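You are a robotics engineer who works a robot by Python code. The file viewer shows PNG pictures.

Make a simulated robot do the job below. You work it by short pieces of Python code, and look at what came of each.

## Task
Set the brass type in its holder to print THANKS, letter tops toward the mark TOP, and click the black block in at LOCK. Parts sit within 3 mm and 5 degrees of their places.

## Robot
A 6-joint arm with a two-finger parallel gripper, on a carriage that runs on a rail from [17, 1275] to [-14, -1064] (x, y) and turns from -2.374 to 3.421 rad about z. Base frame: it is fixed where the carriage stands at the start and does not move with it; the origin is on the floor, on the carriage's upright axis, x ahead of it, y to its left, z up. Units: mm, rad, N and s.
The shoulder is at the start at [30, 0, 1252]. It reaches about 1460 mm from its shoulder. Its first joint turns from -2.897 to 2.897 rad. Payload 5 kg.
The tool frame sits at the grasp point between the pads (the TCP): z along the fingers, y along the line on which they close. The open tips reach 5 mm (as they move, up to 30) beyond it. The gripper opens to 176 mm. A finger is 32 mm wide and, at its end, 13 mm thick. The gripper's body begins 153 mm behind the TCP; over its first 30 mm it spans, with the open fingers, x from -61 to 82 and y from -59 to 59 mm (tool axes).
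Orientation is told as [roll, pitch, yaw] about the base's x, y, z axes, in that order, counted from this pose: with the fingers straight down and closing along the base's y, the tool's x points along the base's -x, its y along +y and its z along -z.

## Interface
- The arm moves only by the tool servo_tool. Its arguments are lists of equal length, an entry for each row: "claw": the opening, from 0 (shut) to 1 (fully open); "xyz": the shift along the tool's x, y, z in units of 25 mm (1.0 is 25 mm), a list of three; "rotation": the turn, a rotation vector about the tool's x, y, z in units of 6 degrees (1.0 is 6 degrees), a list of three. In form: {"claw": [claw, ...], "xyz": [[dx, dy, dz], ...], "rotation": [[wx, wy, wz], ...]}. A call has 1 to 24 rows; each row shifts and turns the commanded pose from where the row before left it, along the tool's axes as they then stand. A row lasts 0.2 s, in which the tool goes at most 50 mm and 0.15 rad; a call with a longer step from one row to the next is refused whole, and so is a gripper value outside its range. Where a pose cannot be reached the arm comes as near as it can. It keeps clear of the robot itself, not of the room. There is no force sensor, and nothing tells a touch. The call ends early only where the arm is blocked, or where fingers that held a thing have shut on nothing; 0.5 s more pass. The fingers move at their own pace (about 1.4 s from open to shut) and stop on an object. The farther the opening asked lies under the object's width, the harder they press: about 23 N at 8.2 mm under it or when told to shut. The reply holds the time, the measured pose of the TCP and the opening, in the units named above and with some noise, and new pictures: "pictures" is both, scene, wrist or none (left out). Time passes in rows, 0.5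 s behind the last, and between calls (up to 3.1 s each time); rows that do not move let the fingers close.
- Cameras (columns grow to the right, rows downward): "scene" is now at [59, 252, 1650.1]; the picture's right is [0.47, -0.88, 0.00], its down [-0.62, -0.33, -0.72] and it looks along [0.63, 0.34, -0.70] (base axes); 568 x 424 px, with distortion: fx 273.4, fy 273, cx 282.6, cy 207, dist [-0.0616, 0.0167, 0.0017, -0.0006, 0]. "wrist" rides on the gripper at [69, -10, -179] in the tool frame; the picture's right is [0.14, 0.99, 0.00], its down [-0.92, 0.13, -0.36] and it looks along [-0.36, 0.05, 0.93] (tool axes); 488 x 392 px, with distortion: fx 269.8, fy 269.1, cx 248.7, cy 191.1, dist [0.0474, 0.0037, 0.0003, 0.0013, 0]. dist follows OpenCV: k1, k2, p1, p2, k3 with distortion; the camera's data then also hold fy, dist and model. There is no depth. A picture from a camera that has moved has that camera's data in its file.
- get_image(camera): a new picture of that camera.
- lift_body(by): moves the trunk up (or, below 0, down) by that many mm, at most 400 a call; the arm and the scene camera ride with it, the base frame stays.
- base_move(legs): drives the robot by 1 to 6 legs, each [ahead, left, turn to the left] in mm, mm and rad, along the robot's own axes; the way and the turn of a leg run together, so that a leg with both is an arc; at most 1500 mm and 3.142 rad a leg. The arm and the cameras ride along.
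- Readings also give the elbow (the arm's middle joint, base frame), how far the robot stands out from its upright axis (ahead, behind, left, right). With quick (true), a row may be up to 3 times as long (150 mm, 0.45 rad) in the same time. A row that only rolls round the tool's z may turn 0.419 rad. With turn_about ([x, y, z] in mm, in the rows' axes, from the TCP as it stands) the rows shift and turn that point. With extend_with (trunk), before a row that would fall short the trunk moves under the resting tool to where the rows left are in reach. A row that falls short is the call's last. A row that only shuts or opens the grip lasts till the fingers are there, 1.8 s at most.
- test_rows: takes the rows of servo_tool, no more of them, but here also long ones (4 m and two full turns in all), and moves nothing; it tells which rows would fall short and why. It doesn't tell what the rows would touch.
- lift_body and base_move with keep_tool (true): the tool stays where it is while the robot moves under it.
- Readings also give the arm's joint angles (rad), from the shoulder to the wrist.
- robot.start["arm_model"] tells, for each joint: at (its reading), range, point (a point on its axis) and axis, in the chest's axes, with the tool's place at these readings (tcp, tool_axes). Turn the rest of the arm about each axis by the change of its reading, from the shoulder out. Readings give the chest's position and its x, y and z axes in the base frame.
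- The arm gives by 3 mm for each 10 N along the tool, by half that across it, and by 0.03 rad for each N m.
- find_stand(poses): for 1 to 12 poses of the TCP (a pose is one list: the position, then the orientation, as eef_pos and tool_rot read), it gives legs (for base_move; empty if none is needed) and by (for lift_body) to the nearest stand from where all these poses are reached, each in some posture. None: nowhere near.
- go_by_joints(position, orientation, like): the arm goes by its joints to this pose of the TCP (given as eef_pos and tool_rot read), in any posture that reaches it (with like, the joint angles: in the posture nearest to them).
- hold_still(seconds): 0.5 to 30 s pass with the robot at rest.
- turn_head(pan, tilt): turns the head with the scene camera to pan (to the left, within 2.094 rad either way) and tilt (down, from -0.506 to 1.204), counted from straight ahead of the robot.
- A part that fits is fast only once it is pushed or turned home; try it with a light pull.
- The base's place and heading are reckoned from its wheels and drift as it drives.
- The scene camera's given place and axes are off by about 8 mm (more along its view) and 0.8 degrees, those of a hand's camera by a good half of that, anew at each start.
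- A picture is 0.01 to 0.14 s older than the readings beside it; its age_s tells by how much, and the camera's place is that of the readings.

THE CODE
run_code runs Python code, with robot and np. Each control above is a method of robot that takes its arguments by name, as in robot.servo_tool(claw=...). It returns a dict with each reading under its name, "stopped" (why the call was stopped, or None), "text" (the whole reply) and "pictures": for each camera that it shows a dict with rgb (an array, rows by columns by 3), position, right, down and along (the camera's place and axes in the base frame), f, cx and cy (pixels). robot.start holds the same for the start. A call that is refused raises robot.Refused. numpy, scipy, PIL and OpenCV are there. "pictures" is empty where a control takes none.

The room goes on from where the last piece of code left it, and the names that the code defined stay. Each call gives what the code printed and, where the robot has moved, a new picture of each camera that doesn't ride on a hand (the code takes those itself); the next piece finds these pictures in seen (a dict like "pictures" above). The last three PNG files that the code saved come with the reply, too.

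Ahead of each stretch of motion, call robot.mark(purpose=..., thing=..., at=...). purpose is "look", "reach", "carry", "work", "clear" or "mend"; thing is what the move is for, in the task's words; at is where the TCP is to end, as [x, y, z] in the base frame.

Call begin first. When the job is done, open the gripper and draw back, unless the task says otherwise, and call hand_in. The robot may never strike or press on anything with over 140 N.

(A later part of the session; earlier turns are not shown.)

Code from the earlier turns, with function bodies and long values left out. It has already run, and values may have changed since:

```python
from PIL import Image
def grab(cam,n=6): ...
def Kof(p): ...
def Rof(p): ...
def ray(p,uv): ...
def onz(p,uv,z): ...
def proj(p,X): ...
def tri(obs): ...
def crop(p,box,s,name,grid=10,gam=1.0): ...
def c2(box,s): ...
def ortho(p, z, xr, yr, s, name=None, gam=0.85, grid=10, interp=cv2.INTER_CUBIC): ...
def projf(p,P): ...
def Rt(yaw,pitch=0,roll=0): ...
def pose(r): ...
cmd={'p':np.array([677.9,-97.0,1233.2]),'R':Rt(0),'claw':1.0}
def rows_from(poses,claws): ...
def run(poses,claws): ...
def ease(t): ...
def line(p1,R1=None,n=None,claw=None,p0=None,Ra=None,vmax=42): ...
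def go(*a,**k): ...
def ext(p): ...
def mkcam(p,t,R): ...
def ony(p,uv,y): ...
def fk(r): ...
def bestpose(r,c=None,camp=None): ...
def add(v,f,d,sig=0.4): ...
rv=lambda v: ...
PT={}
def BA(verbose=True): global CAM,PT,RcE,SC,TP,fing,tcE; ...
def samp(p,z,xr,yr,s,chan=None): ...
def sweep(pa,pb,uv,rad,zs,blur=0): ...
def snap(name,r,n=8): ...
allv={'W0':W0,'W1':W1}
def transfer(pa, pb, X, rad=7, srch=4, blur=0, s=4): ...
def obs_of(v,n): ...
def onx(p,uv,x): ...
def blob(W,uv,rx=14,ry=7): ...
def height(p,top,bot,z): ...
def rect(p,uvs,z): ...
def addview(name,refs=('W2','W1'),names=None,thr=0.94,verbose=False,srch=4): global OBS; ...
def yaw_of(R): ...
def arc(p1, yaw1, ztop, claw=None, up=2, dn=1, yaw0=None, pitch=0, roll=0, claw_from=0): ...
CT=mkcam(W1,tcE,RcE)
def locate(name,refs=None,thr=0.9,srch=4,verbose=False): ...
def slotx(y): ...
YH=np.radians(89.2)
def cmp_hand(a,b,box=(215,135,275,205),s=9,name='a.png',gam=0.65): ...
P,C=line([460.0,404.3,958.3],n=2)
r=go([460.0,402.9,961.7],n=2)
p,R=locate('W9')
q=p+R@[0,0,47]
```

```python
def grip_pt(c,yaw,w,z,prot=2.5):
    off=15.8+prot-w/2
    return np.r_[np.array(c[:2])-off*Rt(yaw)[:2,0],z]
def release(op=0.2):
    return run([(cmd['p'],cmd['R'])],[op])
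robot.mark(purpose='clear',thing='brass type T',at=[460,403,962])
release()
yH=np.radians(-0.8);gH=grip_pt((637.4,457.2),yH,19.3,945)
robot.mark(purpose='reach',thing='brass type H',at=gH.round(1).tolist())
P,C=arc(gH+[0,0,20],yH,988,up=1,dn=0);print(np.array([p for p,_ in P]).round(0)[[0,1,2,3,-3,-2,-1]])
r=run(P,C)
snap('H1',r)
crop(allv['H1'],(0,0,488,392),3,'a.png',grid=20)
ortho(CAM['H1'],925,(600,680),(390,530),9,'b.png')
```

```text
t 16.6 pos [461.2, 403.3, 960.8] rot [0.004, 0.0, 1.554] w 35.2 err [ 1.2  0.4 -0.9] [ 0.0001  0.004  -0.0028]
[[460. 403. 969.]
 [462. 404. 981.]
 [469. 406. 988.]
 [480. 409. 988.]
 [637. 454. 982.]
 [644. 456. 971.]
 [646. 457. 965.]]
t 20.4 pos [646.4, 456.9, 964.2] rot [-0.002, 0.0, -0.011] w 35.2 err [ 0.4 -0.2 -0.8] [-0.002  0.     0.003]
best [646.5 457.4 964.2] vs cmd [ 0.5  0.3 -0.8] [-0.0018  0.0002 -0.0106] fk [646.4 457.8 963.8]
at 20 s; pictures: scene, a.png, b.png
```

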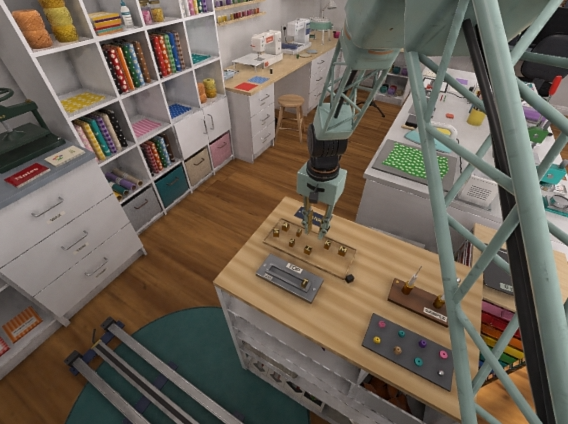

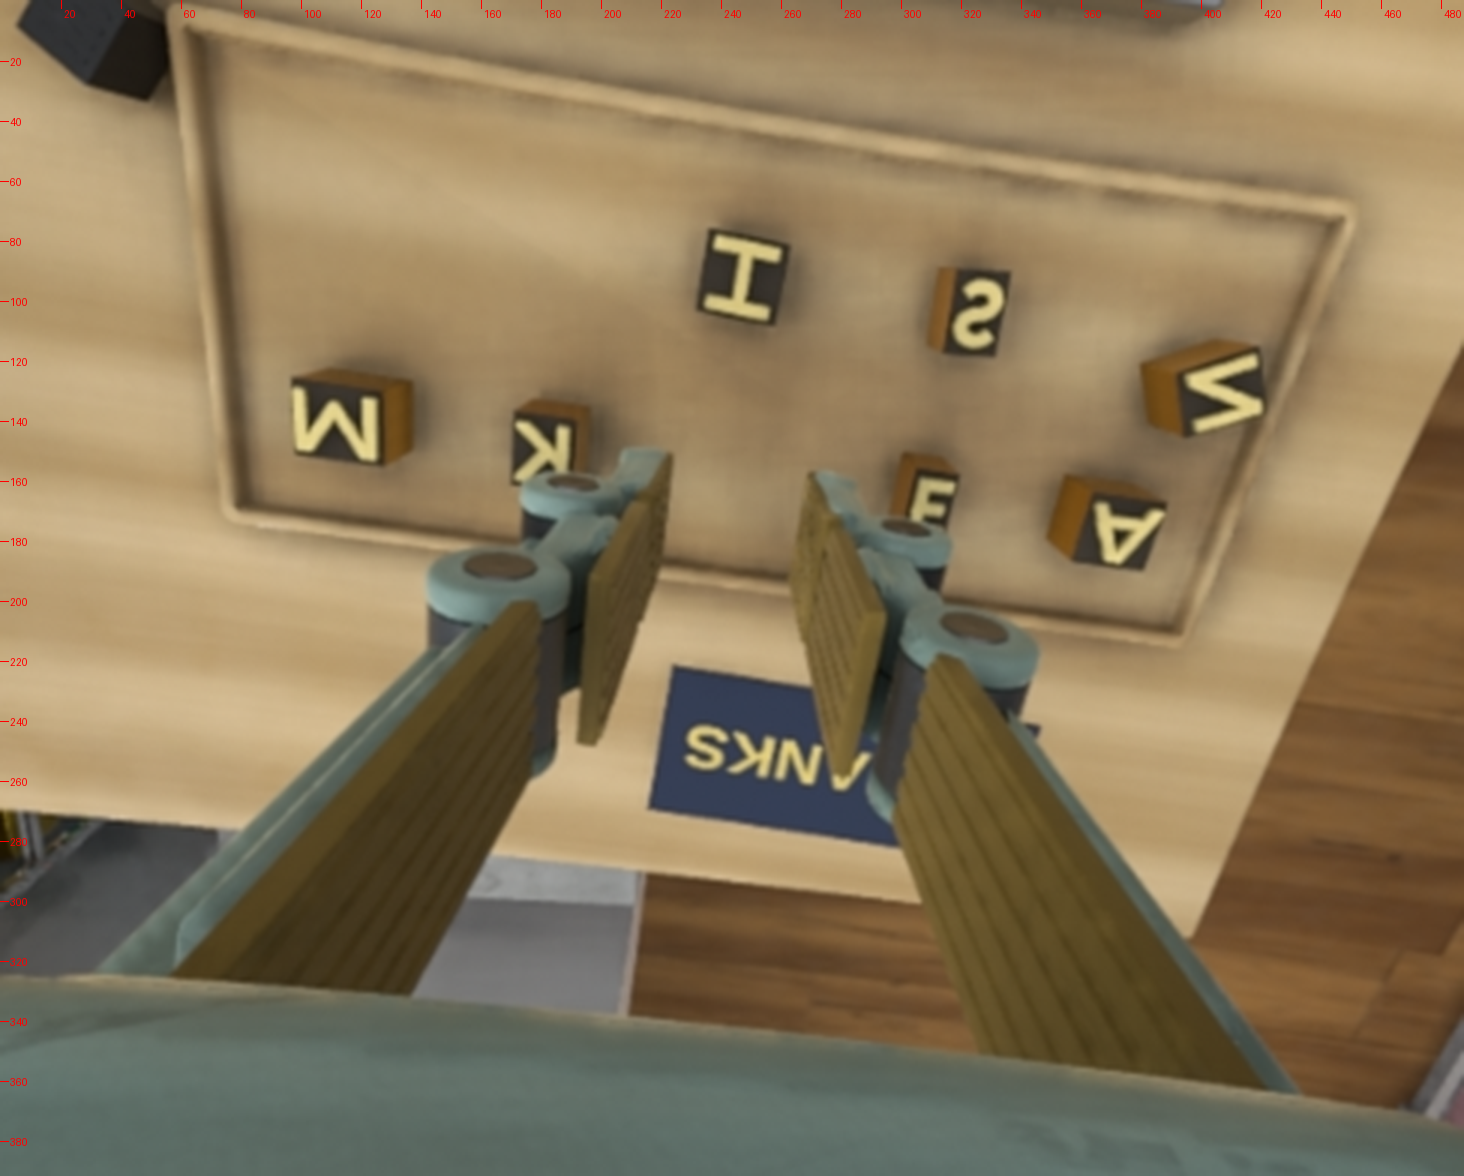

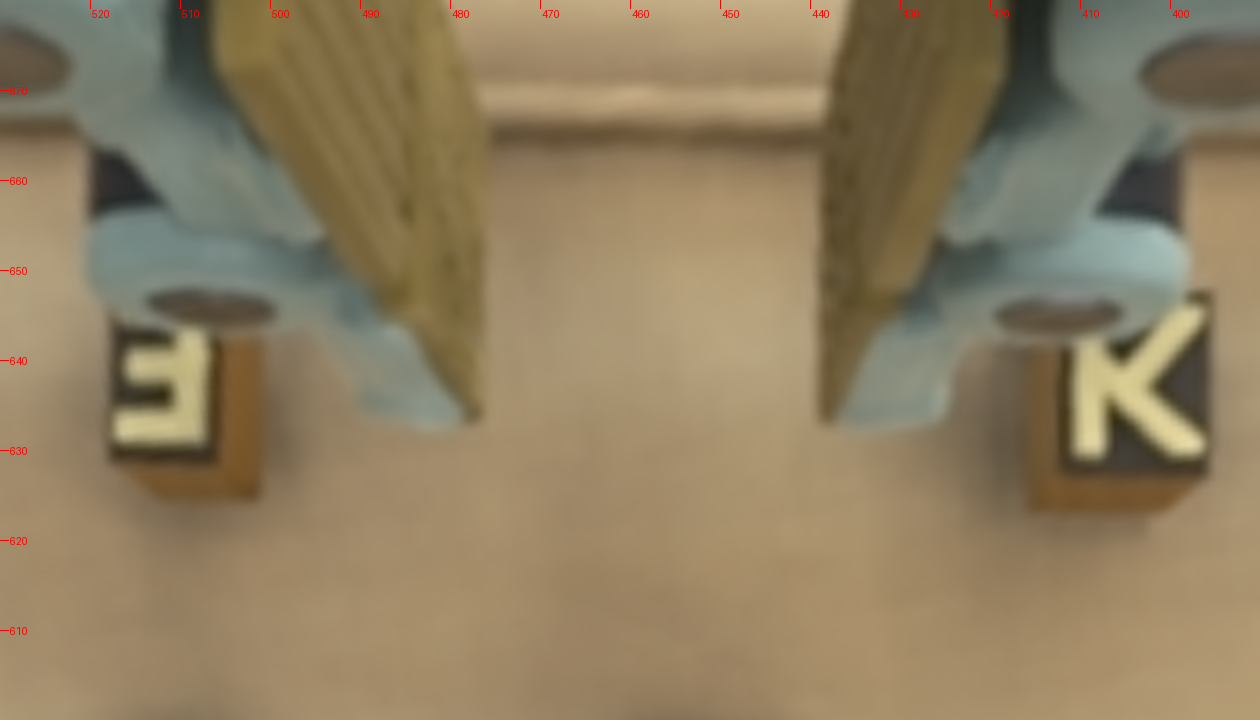

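```python
ims=[crop(allv[k]['scene'],(255,200,365,310),4,'t.png',grid=0,gam=0.8) for k in ['W5','W6','W7','W8','W9','H1']]
o=Image.new('RGB',(1320,880))
for i,im in enumerate(ims): o.paste(im,(440*(i%3),440*(i//3)))
o.save('a.png')
REFT=[(CAM['W2'],n,onz(CAM['W2'],obs_of('W2',n),PT[n][2])) for n in ['LM','LS','LA','LN','LK','LE','carddot','cardNL','cardFL']]
locate('H1',REFT,verbose=True)
ortho(CAM['H1'],925,(560,660),(385,600),6.5,'b.png')
crop(allv['W9'],(0,0,488,392),2,'c.png',grid=20)
```

```text
LM 0.979 [0.59971449 0.05130392]
LS 0.984 [0.16958143 0.51391664]
LA 0.985 [0.16832435 0.55209343]
LN 0.988 [-0.03436786  0.74870174]
LK 0.925 [0.33938738 0.31144964]
LE 0.943 [0.1382553  0.61722949]
carddot 0 None
cardNL 0.982 [0.21707174 0.78973005]
cardFL 0.373 [-2.04869758 -0.72786783]
located 7 rms 0.09 tcp [646.32 456.99 963.57] vs cmd [ 0.27 -0.09 -1.43] rpy deg [-0.09 -0.01 -0.7 ]
at 20 s; pictures: a.png, b.png, c.png
```

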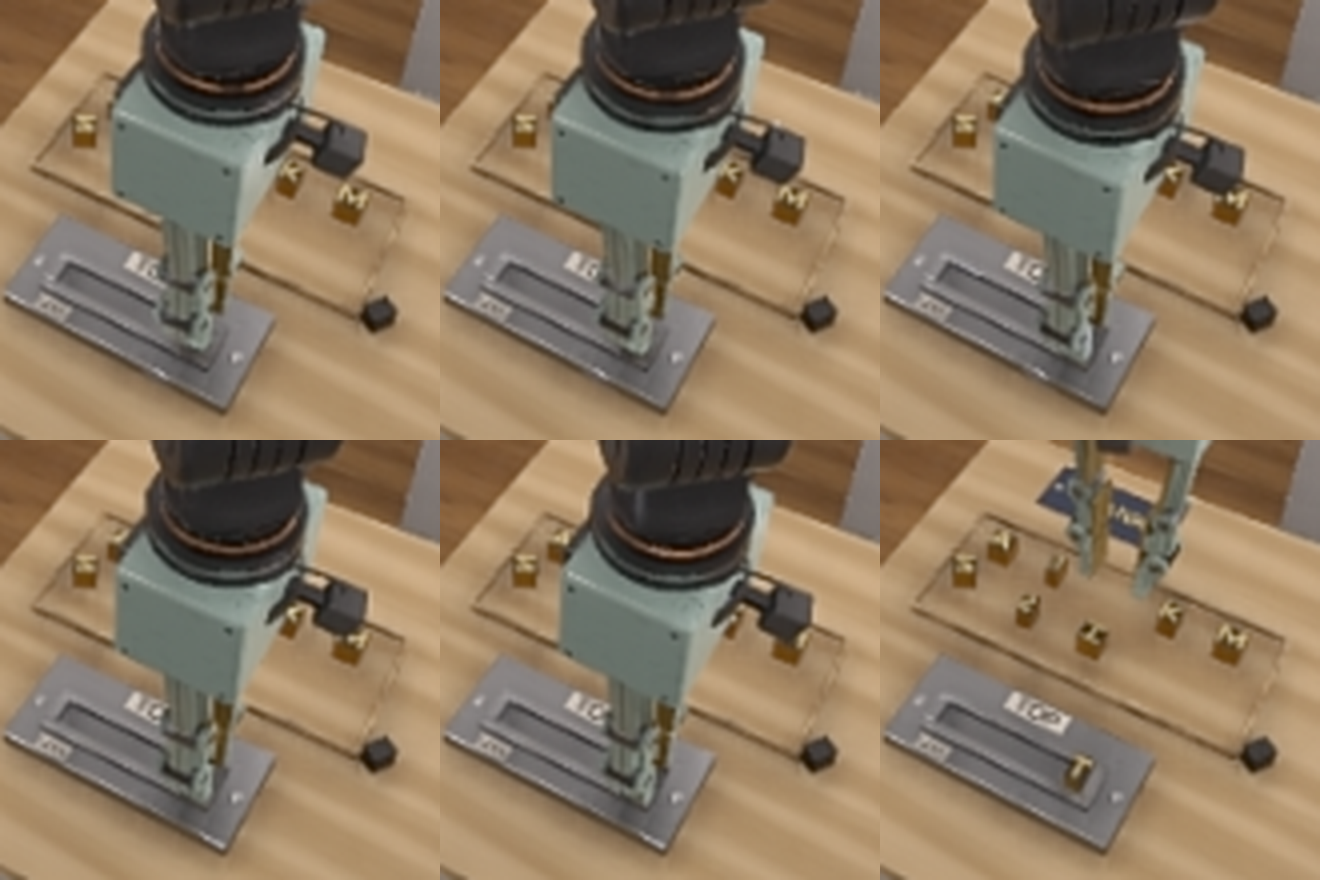

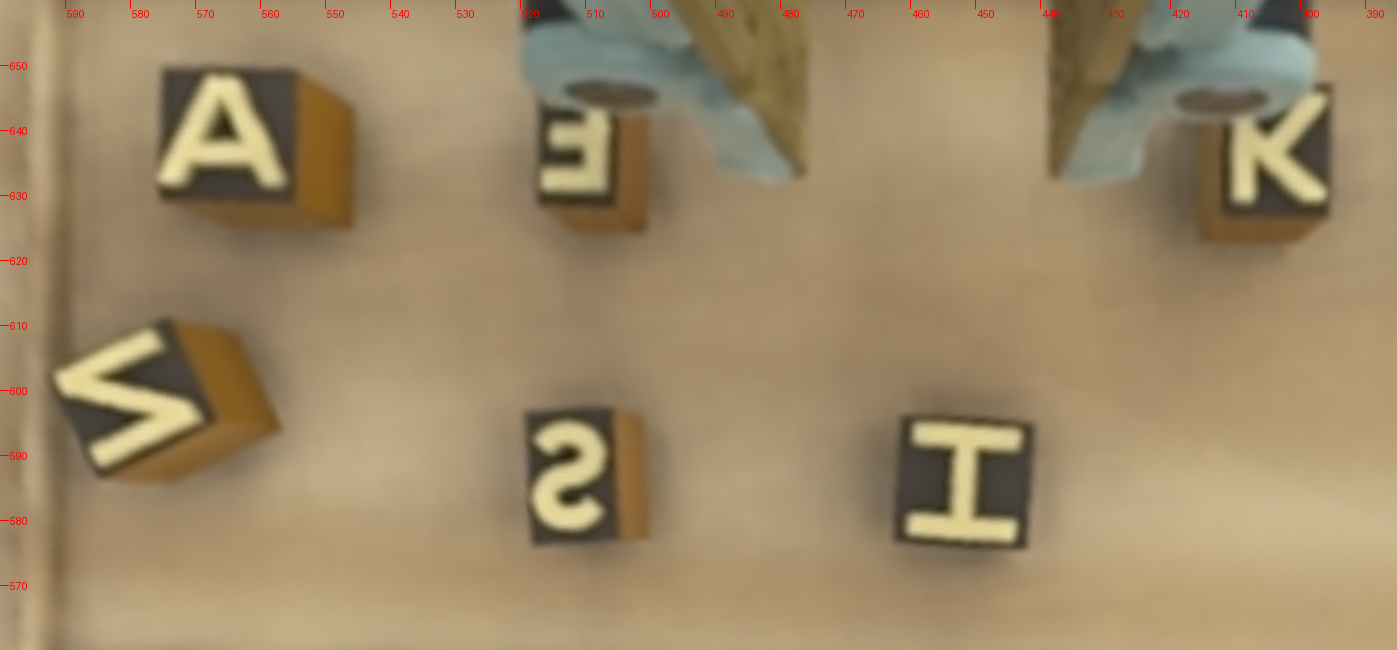

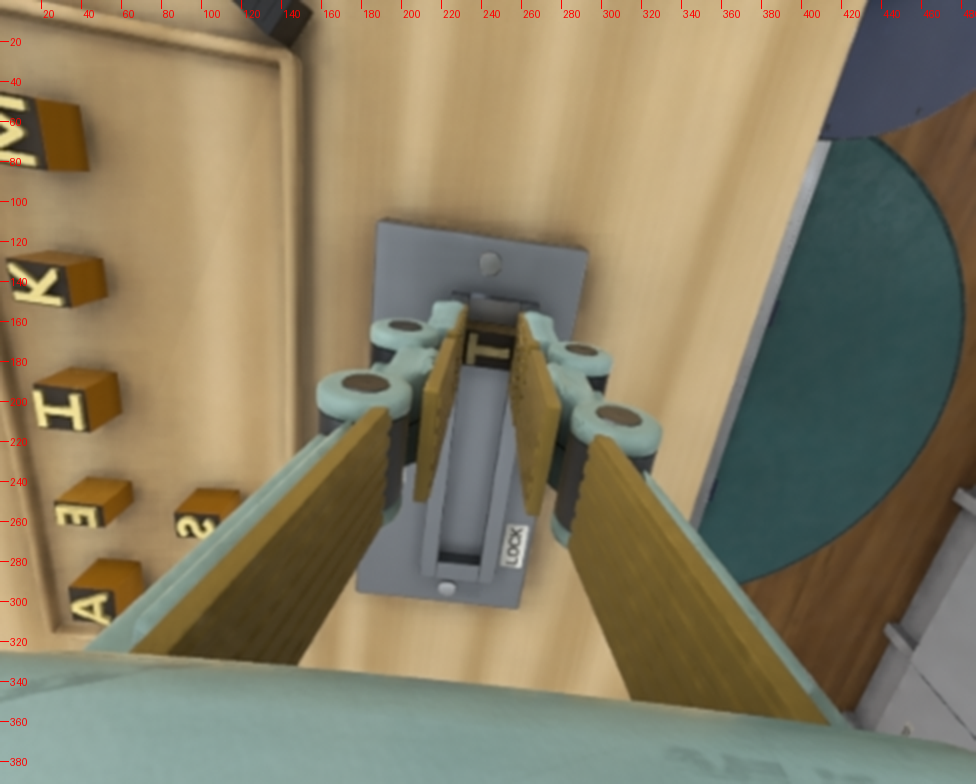

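```python
yH=np.radians(-3.1);gH=grip_pt((585.85,451.65),yH,19.5,946)
robot.mark(purpose='reach',thing='brass type H',at=gH.round(1).tolist())
P,C=arc(gH,yH,966,up=0,dn=2);print(np.array([p for p,_ in P]).round(0))
r=run(P,C)
snap('H2',r);p,R=locate('H2',REFT)
print('H in tool',R.T@(np.array([585.85,451.65,925])-p))
crop(allv['H2'],(0,0,488,392),3,'a.png',grid=20)
ortho(CAM['H2'],925,(555,625),(405,500),12,'b.png')
```

```text
[[637. 456. 966.]
 [620. 454. 966.]
 [603. 452. 963.]
 [594. 451. 956.]
 [594. 451. 949.]
 [594. 451. 946.]]
t 21.8 pos [594.2, 449.1, 944.5] rot [-0.003, 0.001, -0.053] w 35.2 err [-0.2 -2.1 -1.5] [-0.0029  0.0012  0.0011]
best [595.4 450.2 945.6] vs cmd [ 1.  -1.  -0.4] [-0.0028  0.0008 -0.0541] fk [596.2 450.2 946. ]
located 4 rms 0.06 tcp [594.75 449.63 944.23] vs cmd [ 0.36 -1.56 -1.77] rpy deg [-0.18  0.05 -3.08]
H in tool [ 8.97849235  1.59666802 19.23434853]
at 22 s; pictures: scene, a.png, b.png
```

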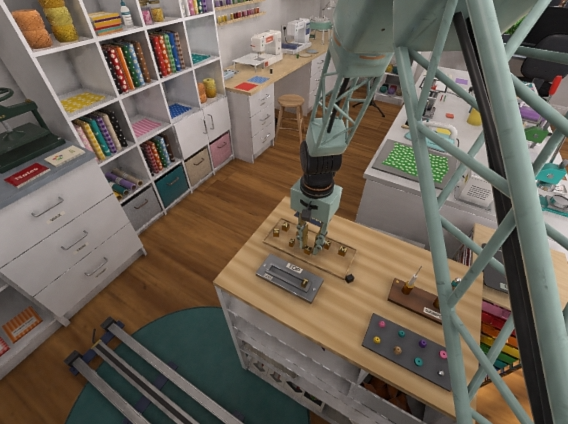

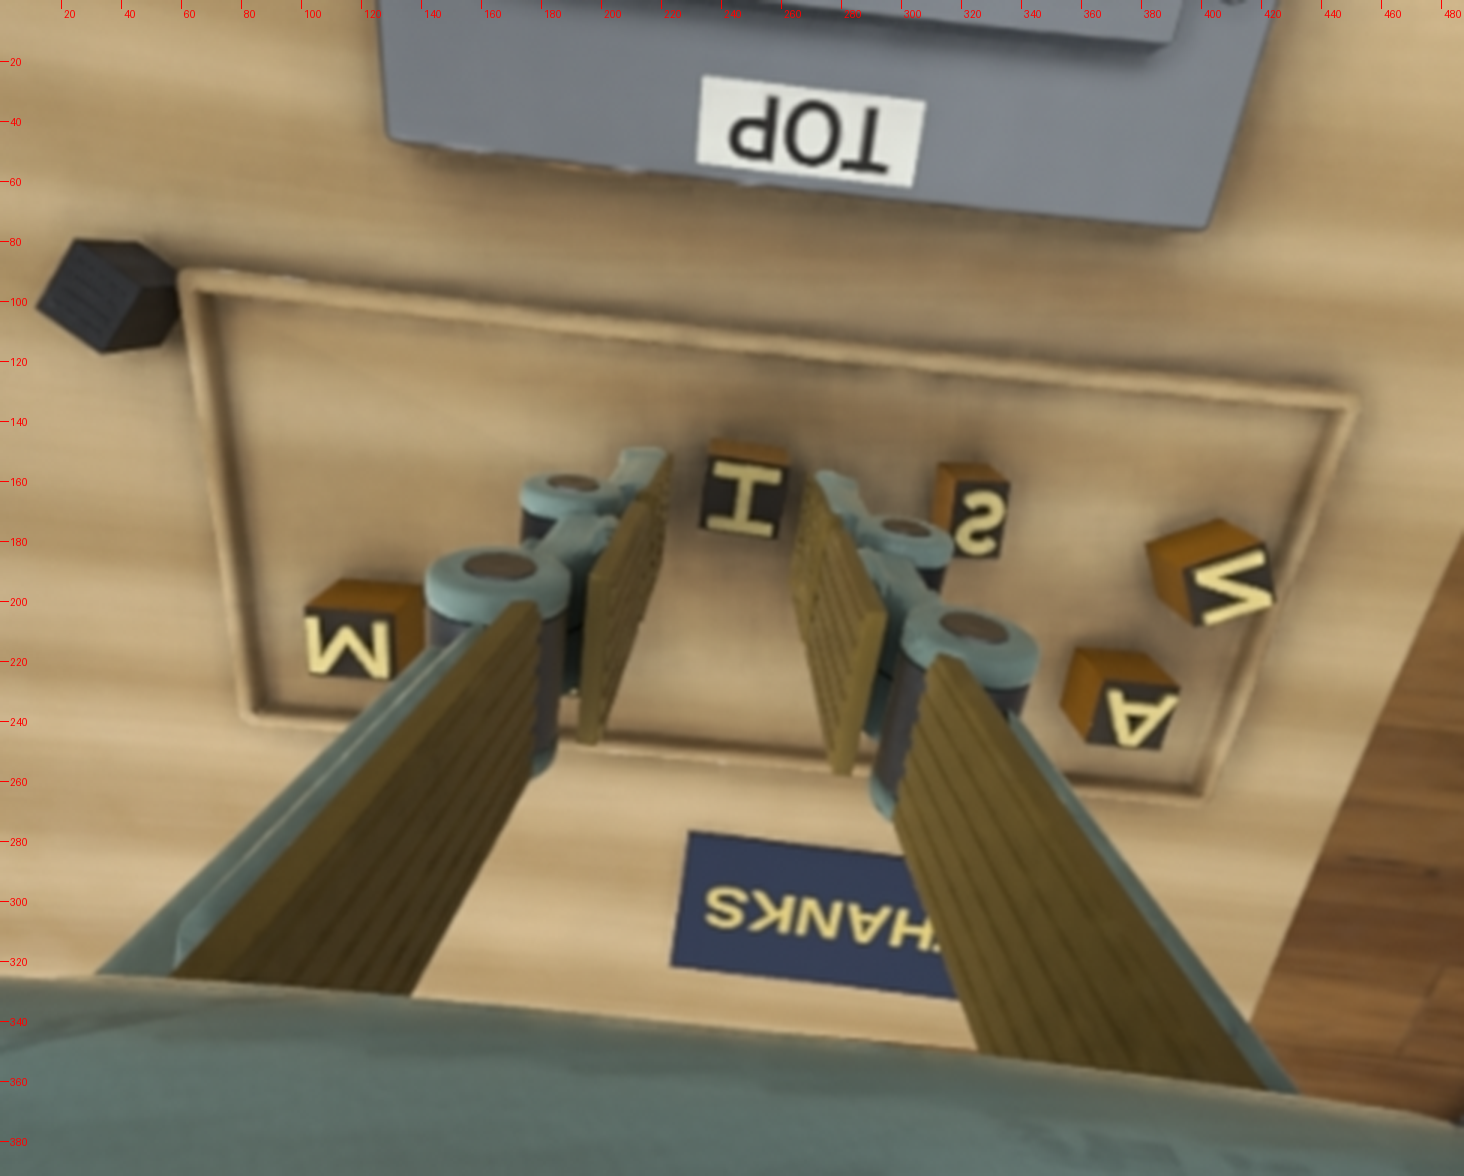

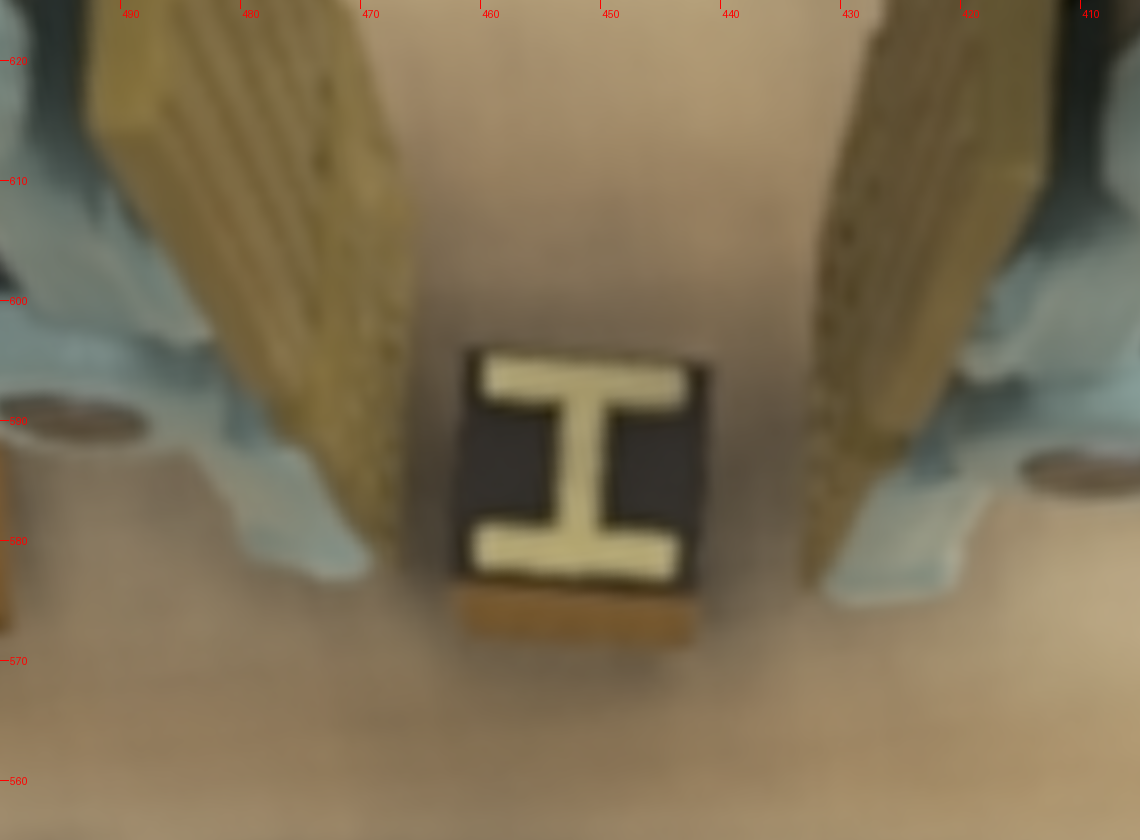

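```python
def close_at(d):
    q=cmd['p']+np.array(d,float)
    return run([(q,cmd['R'])]*2,[cmd['claw'],0.0])
r=close_at([0,1.5,1.0]);snap('H3',r)
REFT+=[(CAM['W2'],n,onz(CAM['W2'],obs_of('W2',n),PT[n][2])) for n in ['TOP','topFL','topFR','topNL','topNR']]
p,R=locate('H3',REFT);zb=p[2]-904.4;print('zb',zb)
assert 17<r['width']<24
tgt=np.array([slotx(435)-0.6,412.7+4+18.7,921.4+4+zb])
robot.mark(purpose='carry',thing='brass type H',at=[461.6,431.4,round(913+zb,1)])
P,C=arc(tgt,YH,988,up=2,dn=2);print(np.array([p for p,_ in P]).round(0)[[0,1,2,3,-5,-4,-3,-2,-1]])
r=run(P,C)
snap('H4',r);p,R=locate('H4');q=p+R@[9,0,zb];print(q,q[0]-slotx(q[1]))
cmp_hand('H3','H4')
crop(allv['H4'],(0,0,488,392),2,'b.png',grid=20)
ortho(CAM['H4'],933.5,(430,495),(380,470),14,'c.png',gam=0.7)
```

```text
t 22.7 pos [593.0, 450.8, 945.3] rot [-0.003, 0.001, -0.053] w 21.3 err [-1.4 -1.9 -1.7] [-0.0029  0.0012  0.0011]
best [594.5 451.9 946.1] vs cmd [ 0.1 -0.8 -0.9] [-0.0031  0.0013 -0.0526] fk [595.  452.  946.1]
located 9 rms 0.12 tcp [594.48 451.38 944.93] vs cmd [ 0.09 -1.31 -2.07] rpy deg [-0.16  0.07 -3.01]
zb 40.53068165490299
[[594. 453. 953.]
 [594. 453. 968.]
 [593. 452. 982.]
 [588. 452. 988.]
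 [468. 436. 986.]
 [463. 436. 980.]
 [461. 435. 974.]
 [461. 435. 968.]
 [461. 435. 966.]]
t 26.9 pos [461.5, 435.3, 965.3] rot [0.002, 0.0, 1.558] w 21.3 err [ 0.4 -0.1 -0.6] [0.     0.002  0.0012]
best [461.6 436.1 965.9] vs cmd [ 0.6  0.7 -0.1] [1.700e-03 3.000e-04 1.559e+00] fk [461.6 436.8 966. ]
located 12 rms 0.21 tcp [461.81 435.79 964.93] vs cmd [ 0.73  0.39 -1.  ] rpy deg [1.100e-01 1.000e-02 8.934e+01]
[461.62368608 426.78446627 924.39600575] 0.06230354983716779
at 27 s; pictures: scene, a.png, b.png, c.png
```

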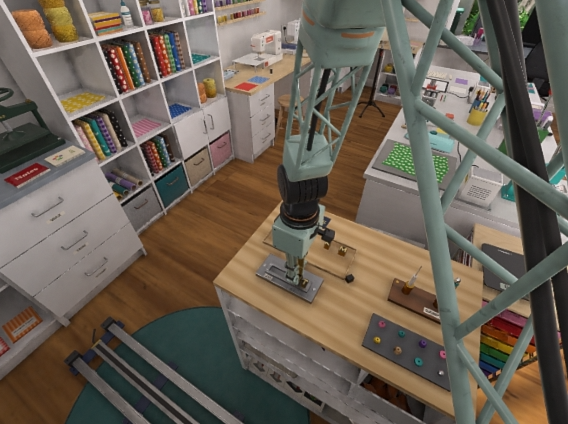

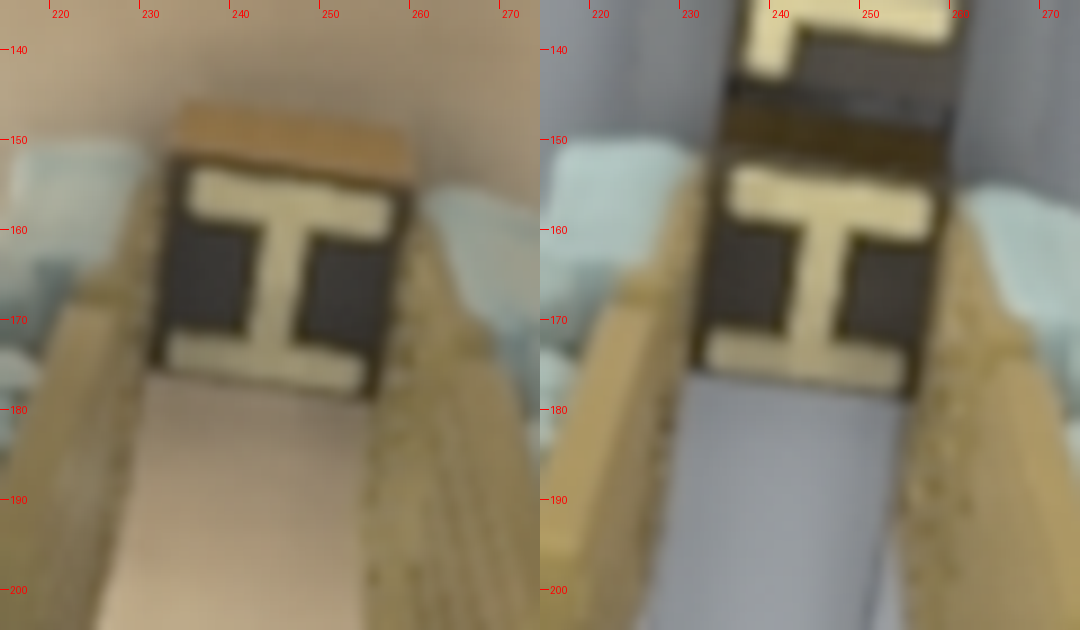

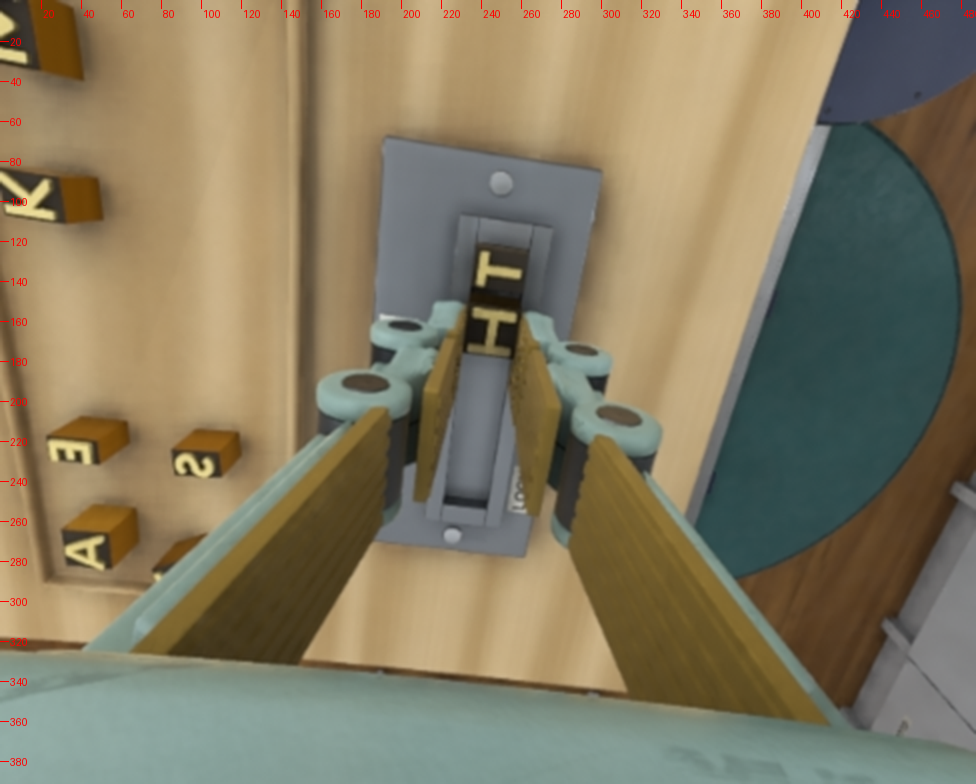

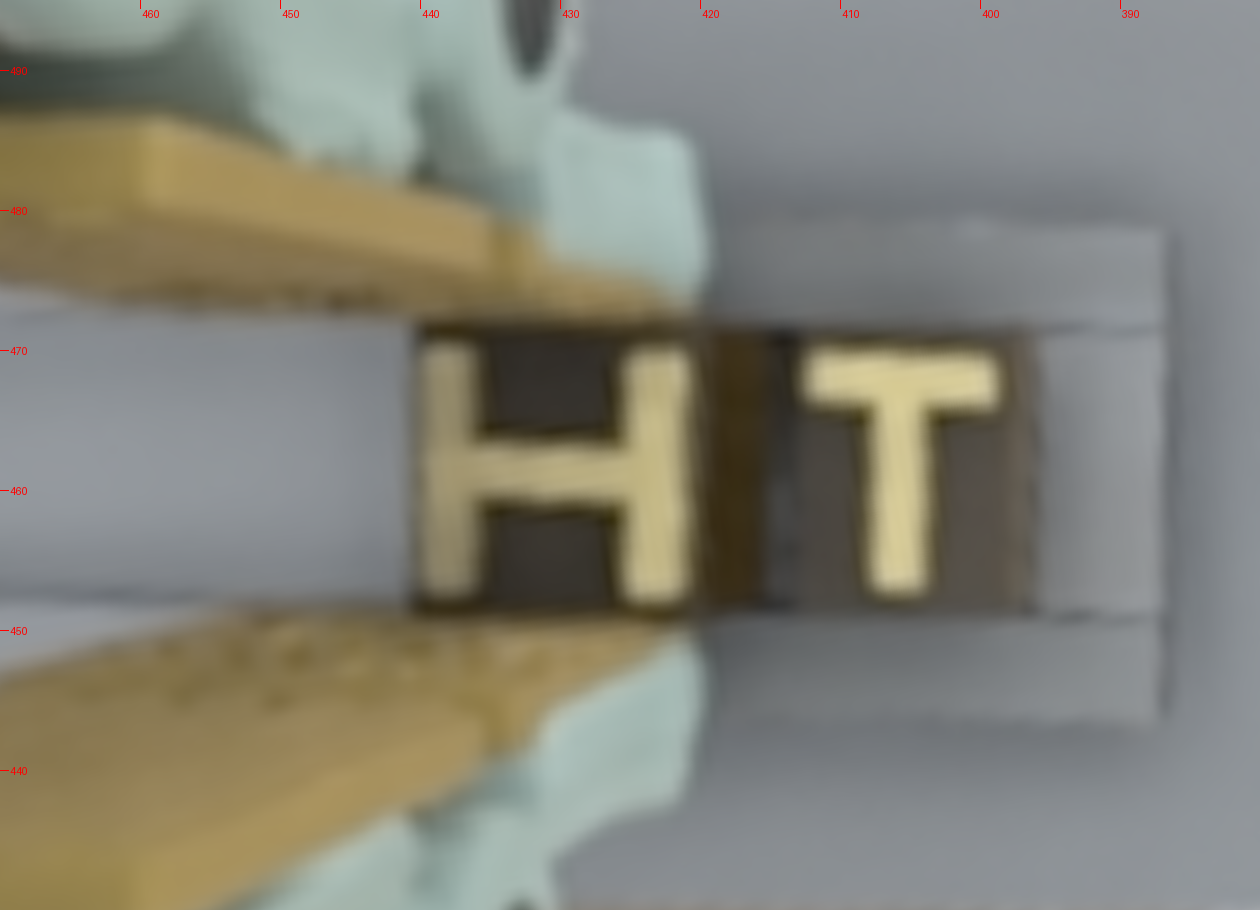

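```python
def insert(prev,tag,zb,face,ynb,xc):
    # face: tool x of the leading side; ynb: neighbour's side; xc: tool x of the piece's middle
    p,R=TP[prev];q=p+R@[xc,0,zb];gap=(p+R@[face,0,zb-10])[1]-ynb
    dy=-(gap-2.0)
    a=cmd['p']+[slotx(q[1]+dy)-q[0],dy,914.4-q[2]];c0=cmd['p'].copy()
    P=[(c0+(a-c0)*[sx,sy,sz],cmd['R']) for sx,sy,sz in [(1,.3,.1),(1,.6,.45),(1,.9,.85),(1,1,1)]]
    r=run(P,[0.0]*4);snap(tag+'a',r);p,R=locate(tag+'a');q=p+R@[xc,0,zb];gap=(p+R@[face,0,zb-10])[1]-ynb
    print('bottom',q.round(2),'dx',round(q[0]-slotx(q[1]),2),'gap',gap.round(2))
    if q[2]>916.5: print('NOT IN');return False
    c0=cmd['p'].copy();d=np.array([-0.014*gap,-(gap+0.35),913.3-q[2]])
    r=run([(c0+d*[.7,.7,0],cmd['R']),(c0+d*[1,1,.3],cmd['R']),(c0+d,cmd['R'])],[0.0]*3);snap(tag+'b',r);p,R=locate(tag+'b');q=p+R@[xc,0,zb];gap=(p+R@[face,0,zb-10])[1]-ynb
    print('bottom',q.round(2),'dx',round(q[0]-slotx(q[1]),2),'gap',gap.round(2));return True
ok=insert('H4','H5',zb,18.75,412.7,9)
k='H5b' if ok else 'H5a'
cmp_hand('H4',k)
ortho(CAM[k],933.6,(430,495),(380,470),14,'c.png',gam=0.7)
```

```text
t 28.0 pos [460.6, 434.3, 956.3] rot [0.002, 0.003, 1.558] w 21.3 err [-0.4  1.2  0.4] [-0.003   0.002   0.0012]
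best [461.4 434.8 955.9] vs cmd [ 0.4  1.7 -0. ] [0.0021 0.0021 1.5586] fk [462.  435.7 955.8]
located 12 rms 0.23 tcp [461.91 434.92 955.12] vs cmd [ 0.93  1.86 -0.82] rpy deg [ 0.13  0.12 89.32]
bottom [461.72 425.84 914.6 ] dx 0.17 gap 3.41
t 28.8 pos [461.2, 430.9, 955.3] rot [0.002, -0.005, 1.56] w 21.3 err [0.3 1.6 0.7] [0.005  0.0019 0.0032]
best [461.6 431.6 955.4] vs cmd [0.7 2.3 0.8] [ 1.1000e-03 -4.5000e-03  1.5598e+00] fk [462.1 432.7 955.8]
located 11 rms 0.13 tcp [461.86 431.38 955.14] vs cmd [0.93 2.07 0.51] rpy deg [ 0.11 -0.26 89.35]
bottom [461.68 422.56 914.57] dx 0.18 gap 0.07
at 29 s; pictures: scene, a.png, c.png
```

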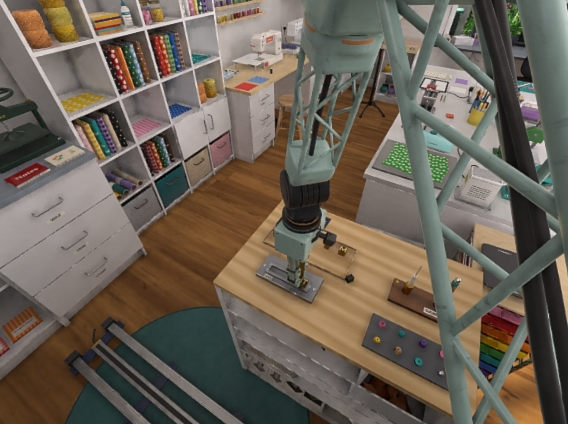

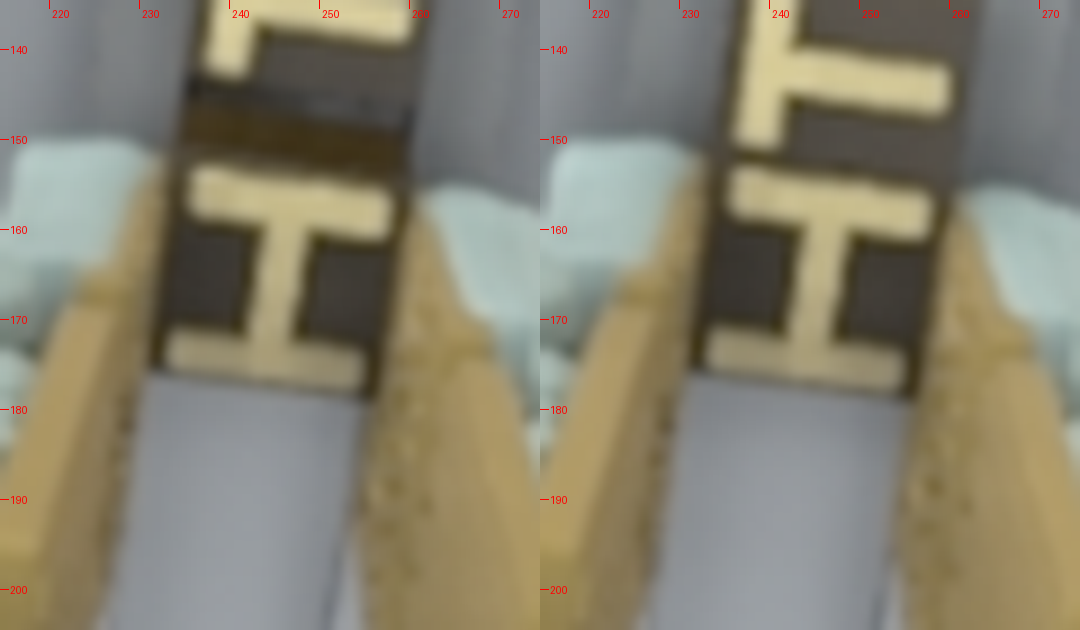

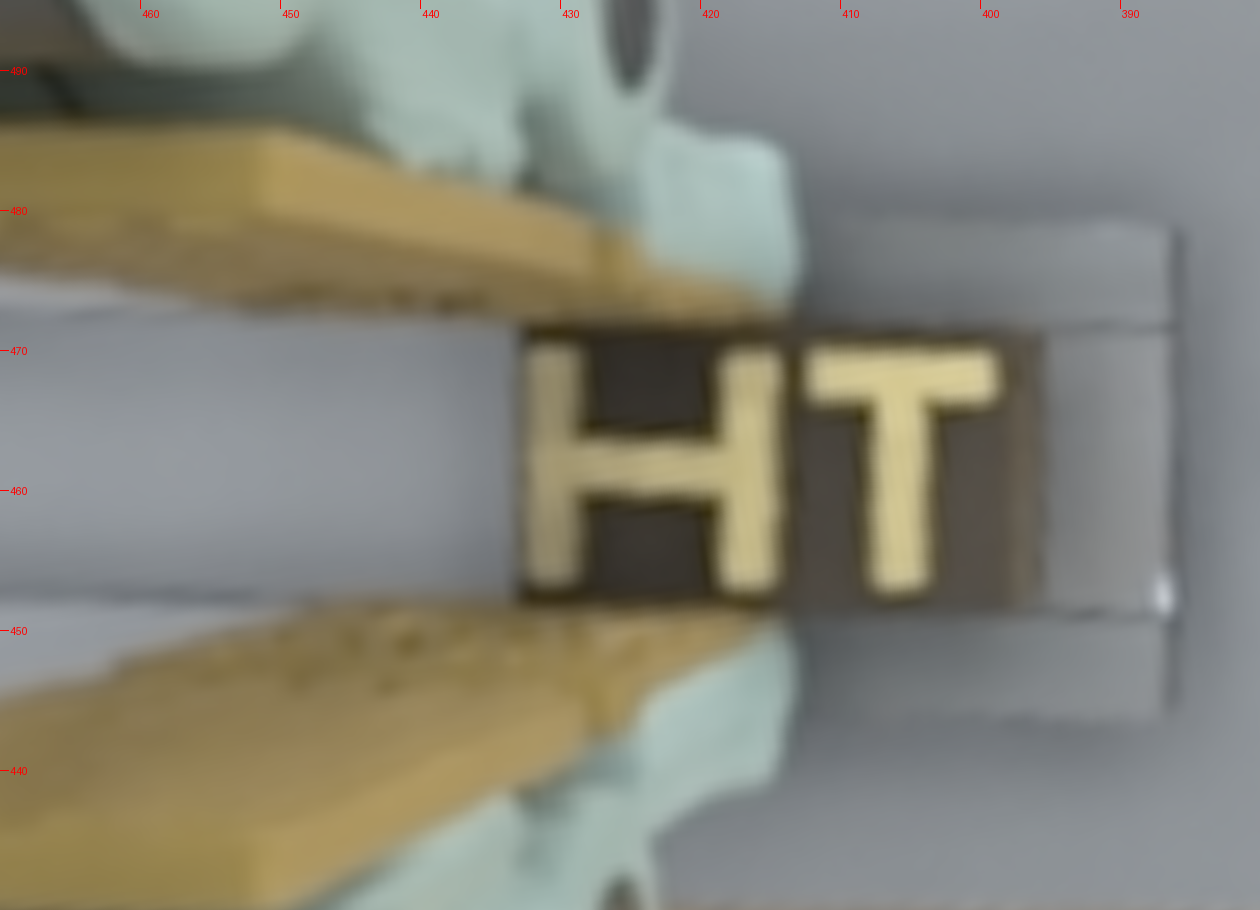

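```python
b=c2((190,135),11)
print([onx(CT,b(*u),15.6).round(1) for u in [(487,200),(298,185),(280,250),(264,308),(757,235),(948,275),(958,330),(980,390)]])
ZT=902.85
robot.mark(purpose='clear',thing='brass type H',at=cmd['p'].round(1).tolist())
release(0.15)
yA=np.radians(89.3);cA=np.array([639.3,565.1,925]);gA=grip_pt(cA,yA,20.7,945.5)
robot.mark(purpose='reach',thing='brass type A',at=gA.round(1).tolist())
P,C=arc(gA+[0,0,19],yA,985,up=2,dn=0);print(np.array([p for p,_ in P]).round(0))
r=run(P,C)
snap('A1',r)
REFT2=[(CAM['H1'],n,PT[n]) for n in ['LM','LS','LA','LN']]+[x for x in REFT if x[1] not in ['LM','LS','LA','LN']]
p,R=locate('A1',REFT2,verbose=True);print('in tool',R.T@(cA-p))
crop(allv['A1'],(0,0,488,392),3,'a.png',grid=20)
ortho(CAM['A1'],925,(575,675),(520,620),11,'b.png')
```

```text
[array([ 15.6, -10.1,  27.8]), array([ 15.6, -23.2,  24.4]), array([ 15.6, -22.4,   6.1]), array([ 15.6, -21.8,  -7.8]), array([15.6,  9.3, 28.6]), array([15.6, 22.8, 24.4]), array([15.6, 22. ,  9.4]), array([15.6, 21.9, -4.4])]
t 29.8 pos [462.4, 427.7, 953.4] rot [-0.001, 0.001, 1.559] w 26.2 err [ 1.5 -1.6 -1.2] [-0.001  -0.001   0.0022]
[[461. 429. 959.]
 [461. 429. 970.]
 [467. 434. 980.]
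 [485. 449. 985.]
 [511. 470. 985.]
 [537. 491. 985.]
 [563. 512. 985.]
 [589. 533. 985.]
 [615. 554. 980.]
 [633. 568. 970.]
 [639. 573. 964.]]
t 32.5 pos [637.3, 571.9, 961.8] rot [0.007, 0.003, 1.559] w 26.5 err [-2.1 -1.1 -2.7] [-0.0029  0.007   0.0004]
best [637.7 572.6 962.7] vs cmd [-1.7 -0.5 -1.8] [0.006  0.0041 1.559 ] fk [637.  572.5 962.6]
LS 0.975 [-0.60838599 -0.24258183]
LA 0.965 [-0.14520599  0.17264786]
LN 0.329 [-0.06992075  0.97040875]
LE 0.934 [-0.11830576 -0.068677  ]
carddot 0.984 [ 0.16253172 -0.20361067]
cardNL 0.994 [ 0.64603956 -0.18240253]
cardFL 0.988 [ 0.82873206 -0.09472227]
TOP 0.99 [-1.6170834  -0.79809245]
topFL 0.93 [-1.00017705 -0.84049961]
topNL 0.995 [-1.66465717 -0.63844477]
located 9 rms 0.24 tcp [637.71 572.98 960.77] vs cmd [-1.69 -0.07 -3.73] rpy deg [ 0.25  0.18 89.36]
in tool [ 7.74400735 -1.83616154 35.78304528]
at 32 s; pictures: scene, a.png, b.png
```

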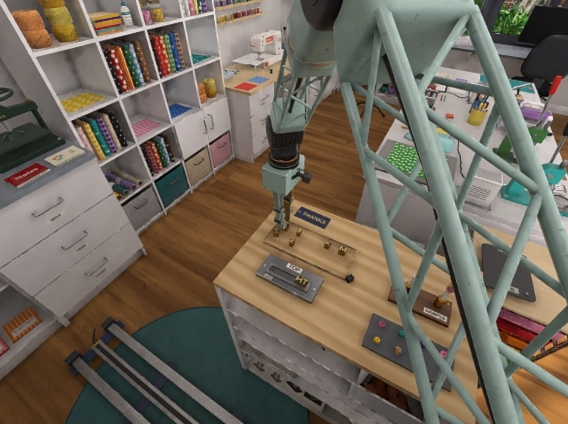

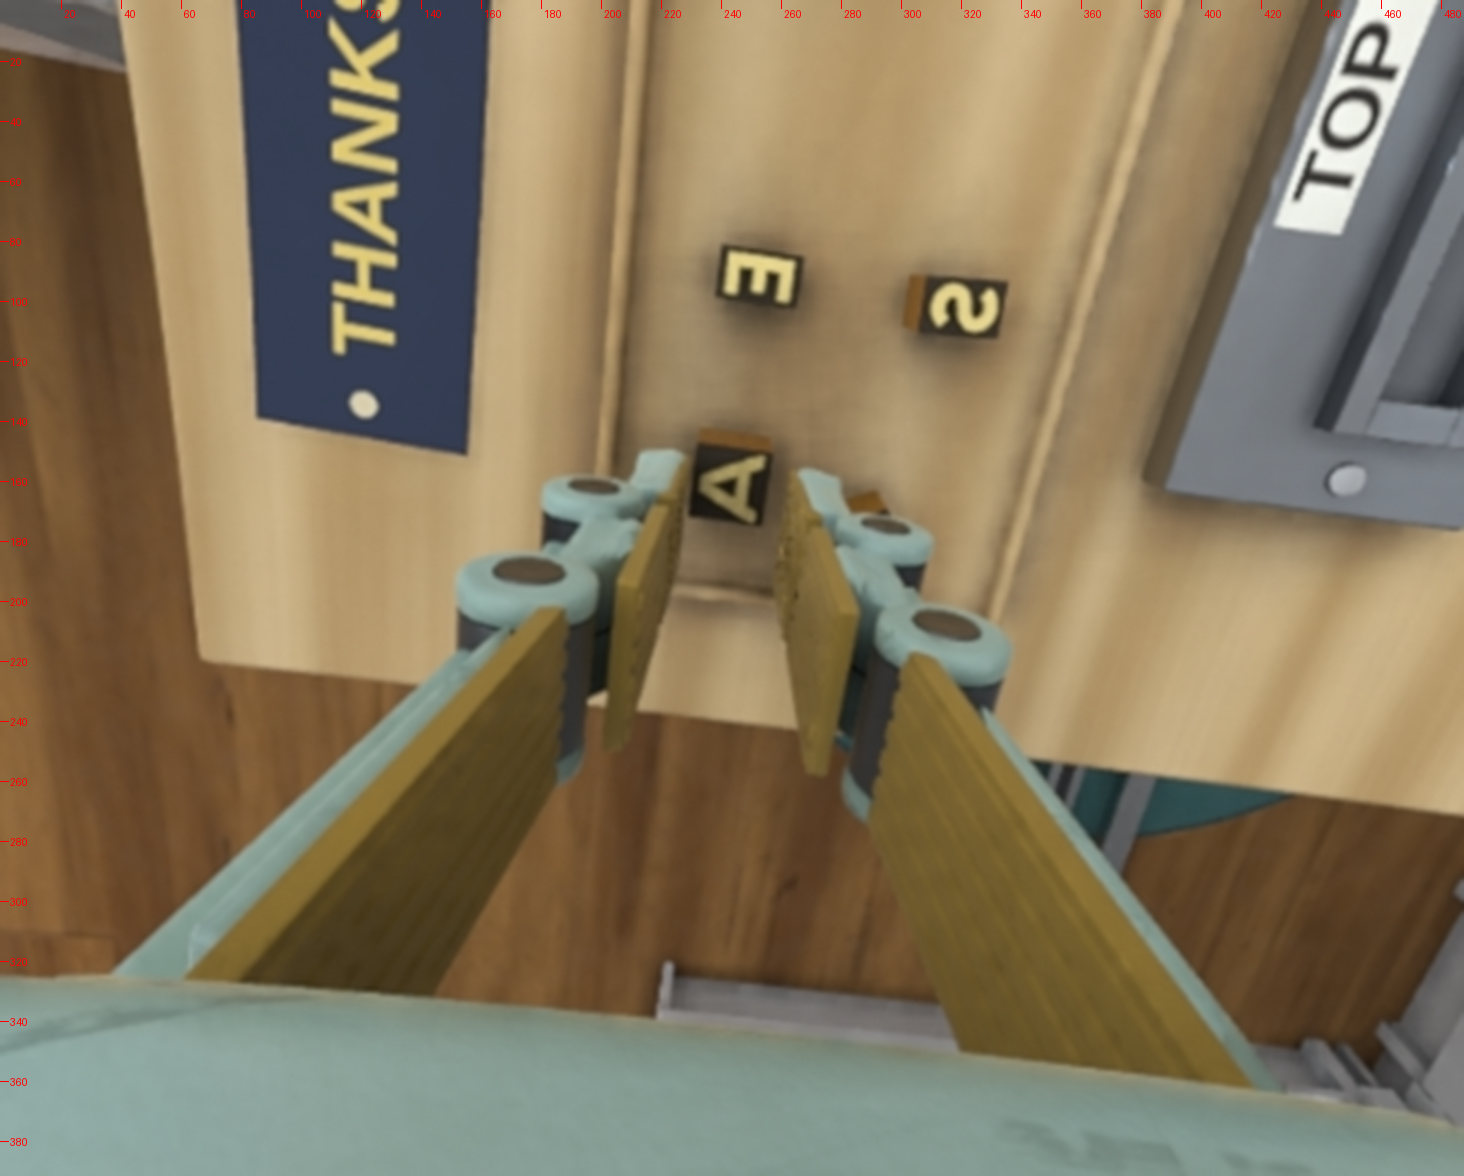

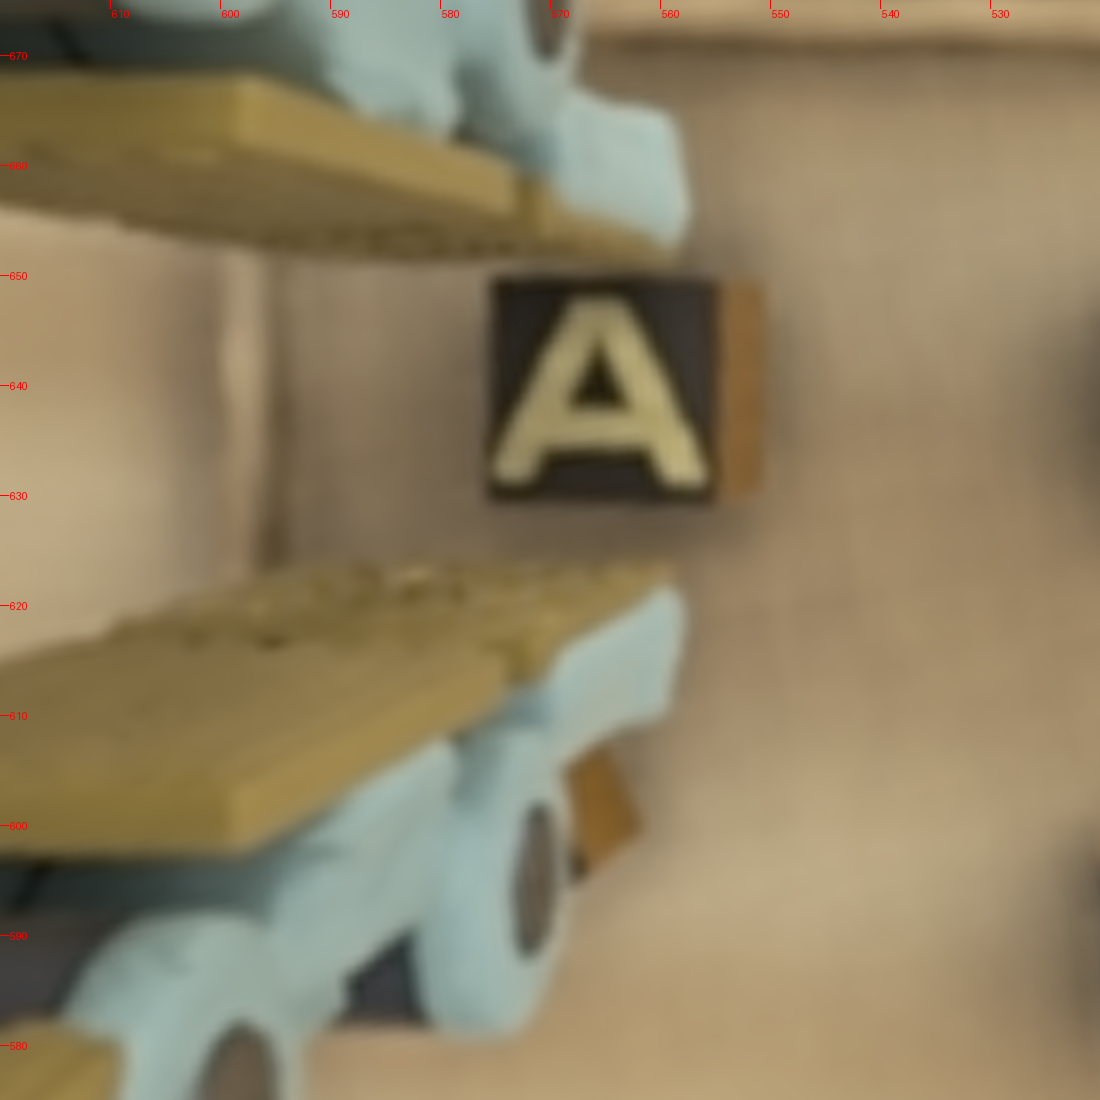

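```python
def sink(d,prof=((.8,.05),(1,.25),(1,.65),(1,.92),(1,1))):
    c0=cmd['p'].copy();d=np.array(d,float)
    return run([(c0+d*[a,a,b],cmd['R']) for a,b in prof],[cmd['claw']]*len(prof))
cA=np.array([639.5,565.2,925])
r=sink([2.1,0.3,944.3-960.8])
snap('A2',r);p,R=locate('A2',REFT2);print('in tool',R.T@(cA-p))
ortho(CAM['A2'],925,(575,675),(520,620),11,'b.png')
```

```text
t 33.7 pos [643.2, 573.7, 945.7] rot [0.001, -0.002, 1.559] w 26.5 err [ 1.7  0.4 -2.3] [0.002  0.001  0.0004]
best [642.7 573.5 946.2] vs cmd [ 1.2  0.2 -1.8] [ 1.3000e-03 -2.0000e-04  1.5595e+00] fk [642.9 573.5 945.4]
located 8 rms 0.51 tcp [643.36 573.24 944.7 ] vs cmd [ 1.87 -0.11 -3.3 ] rpy deg [-6.000e-02 -4.000e-02  8.934e+01]
in tool [ 8.09639118  3.79375996 19.69157928]
at 34 s; pictures: scene, b.png
```

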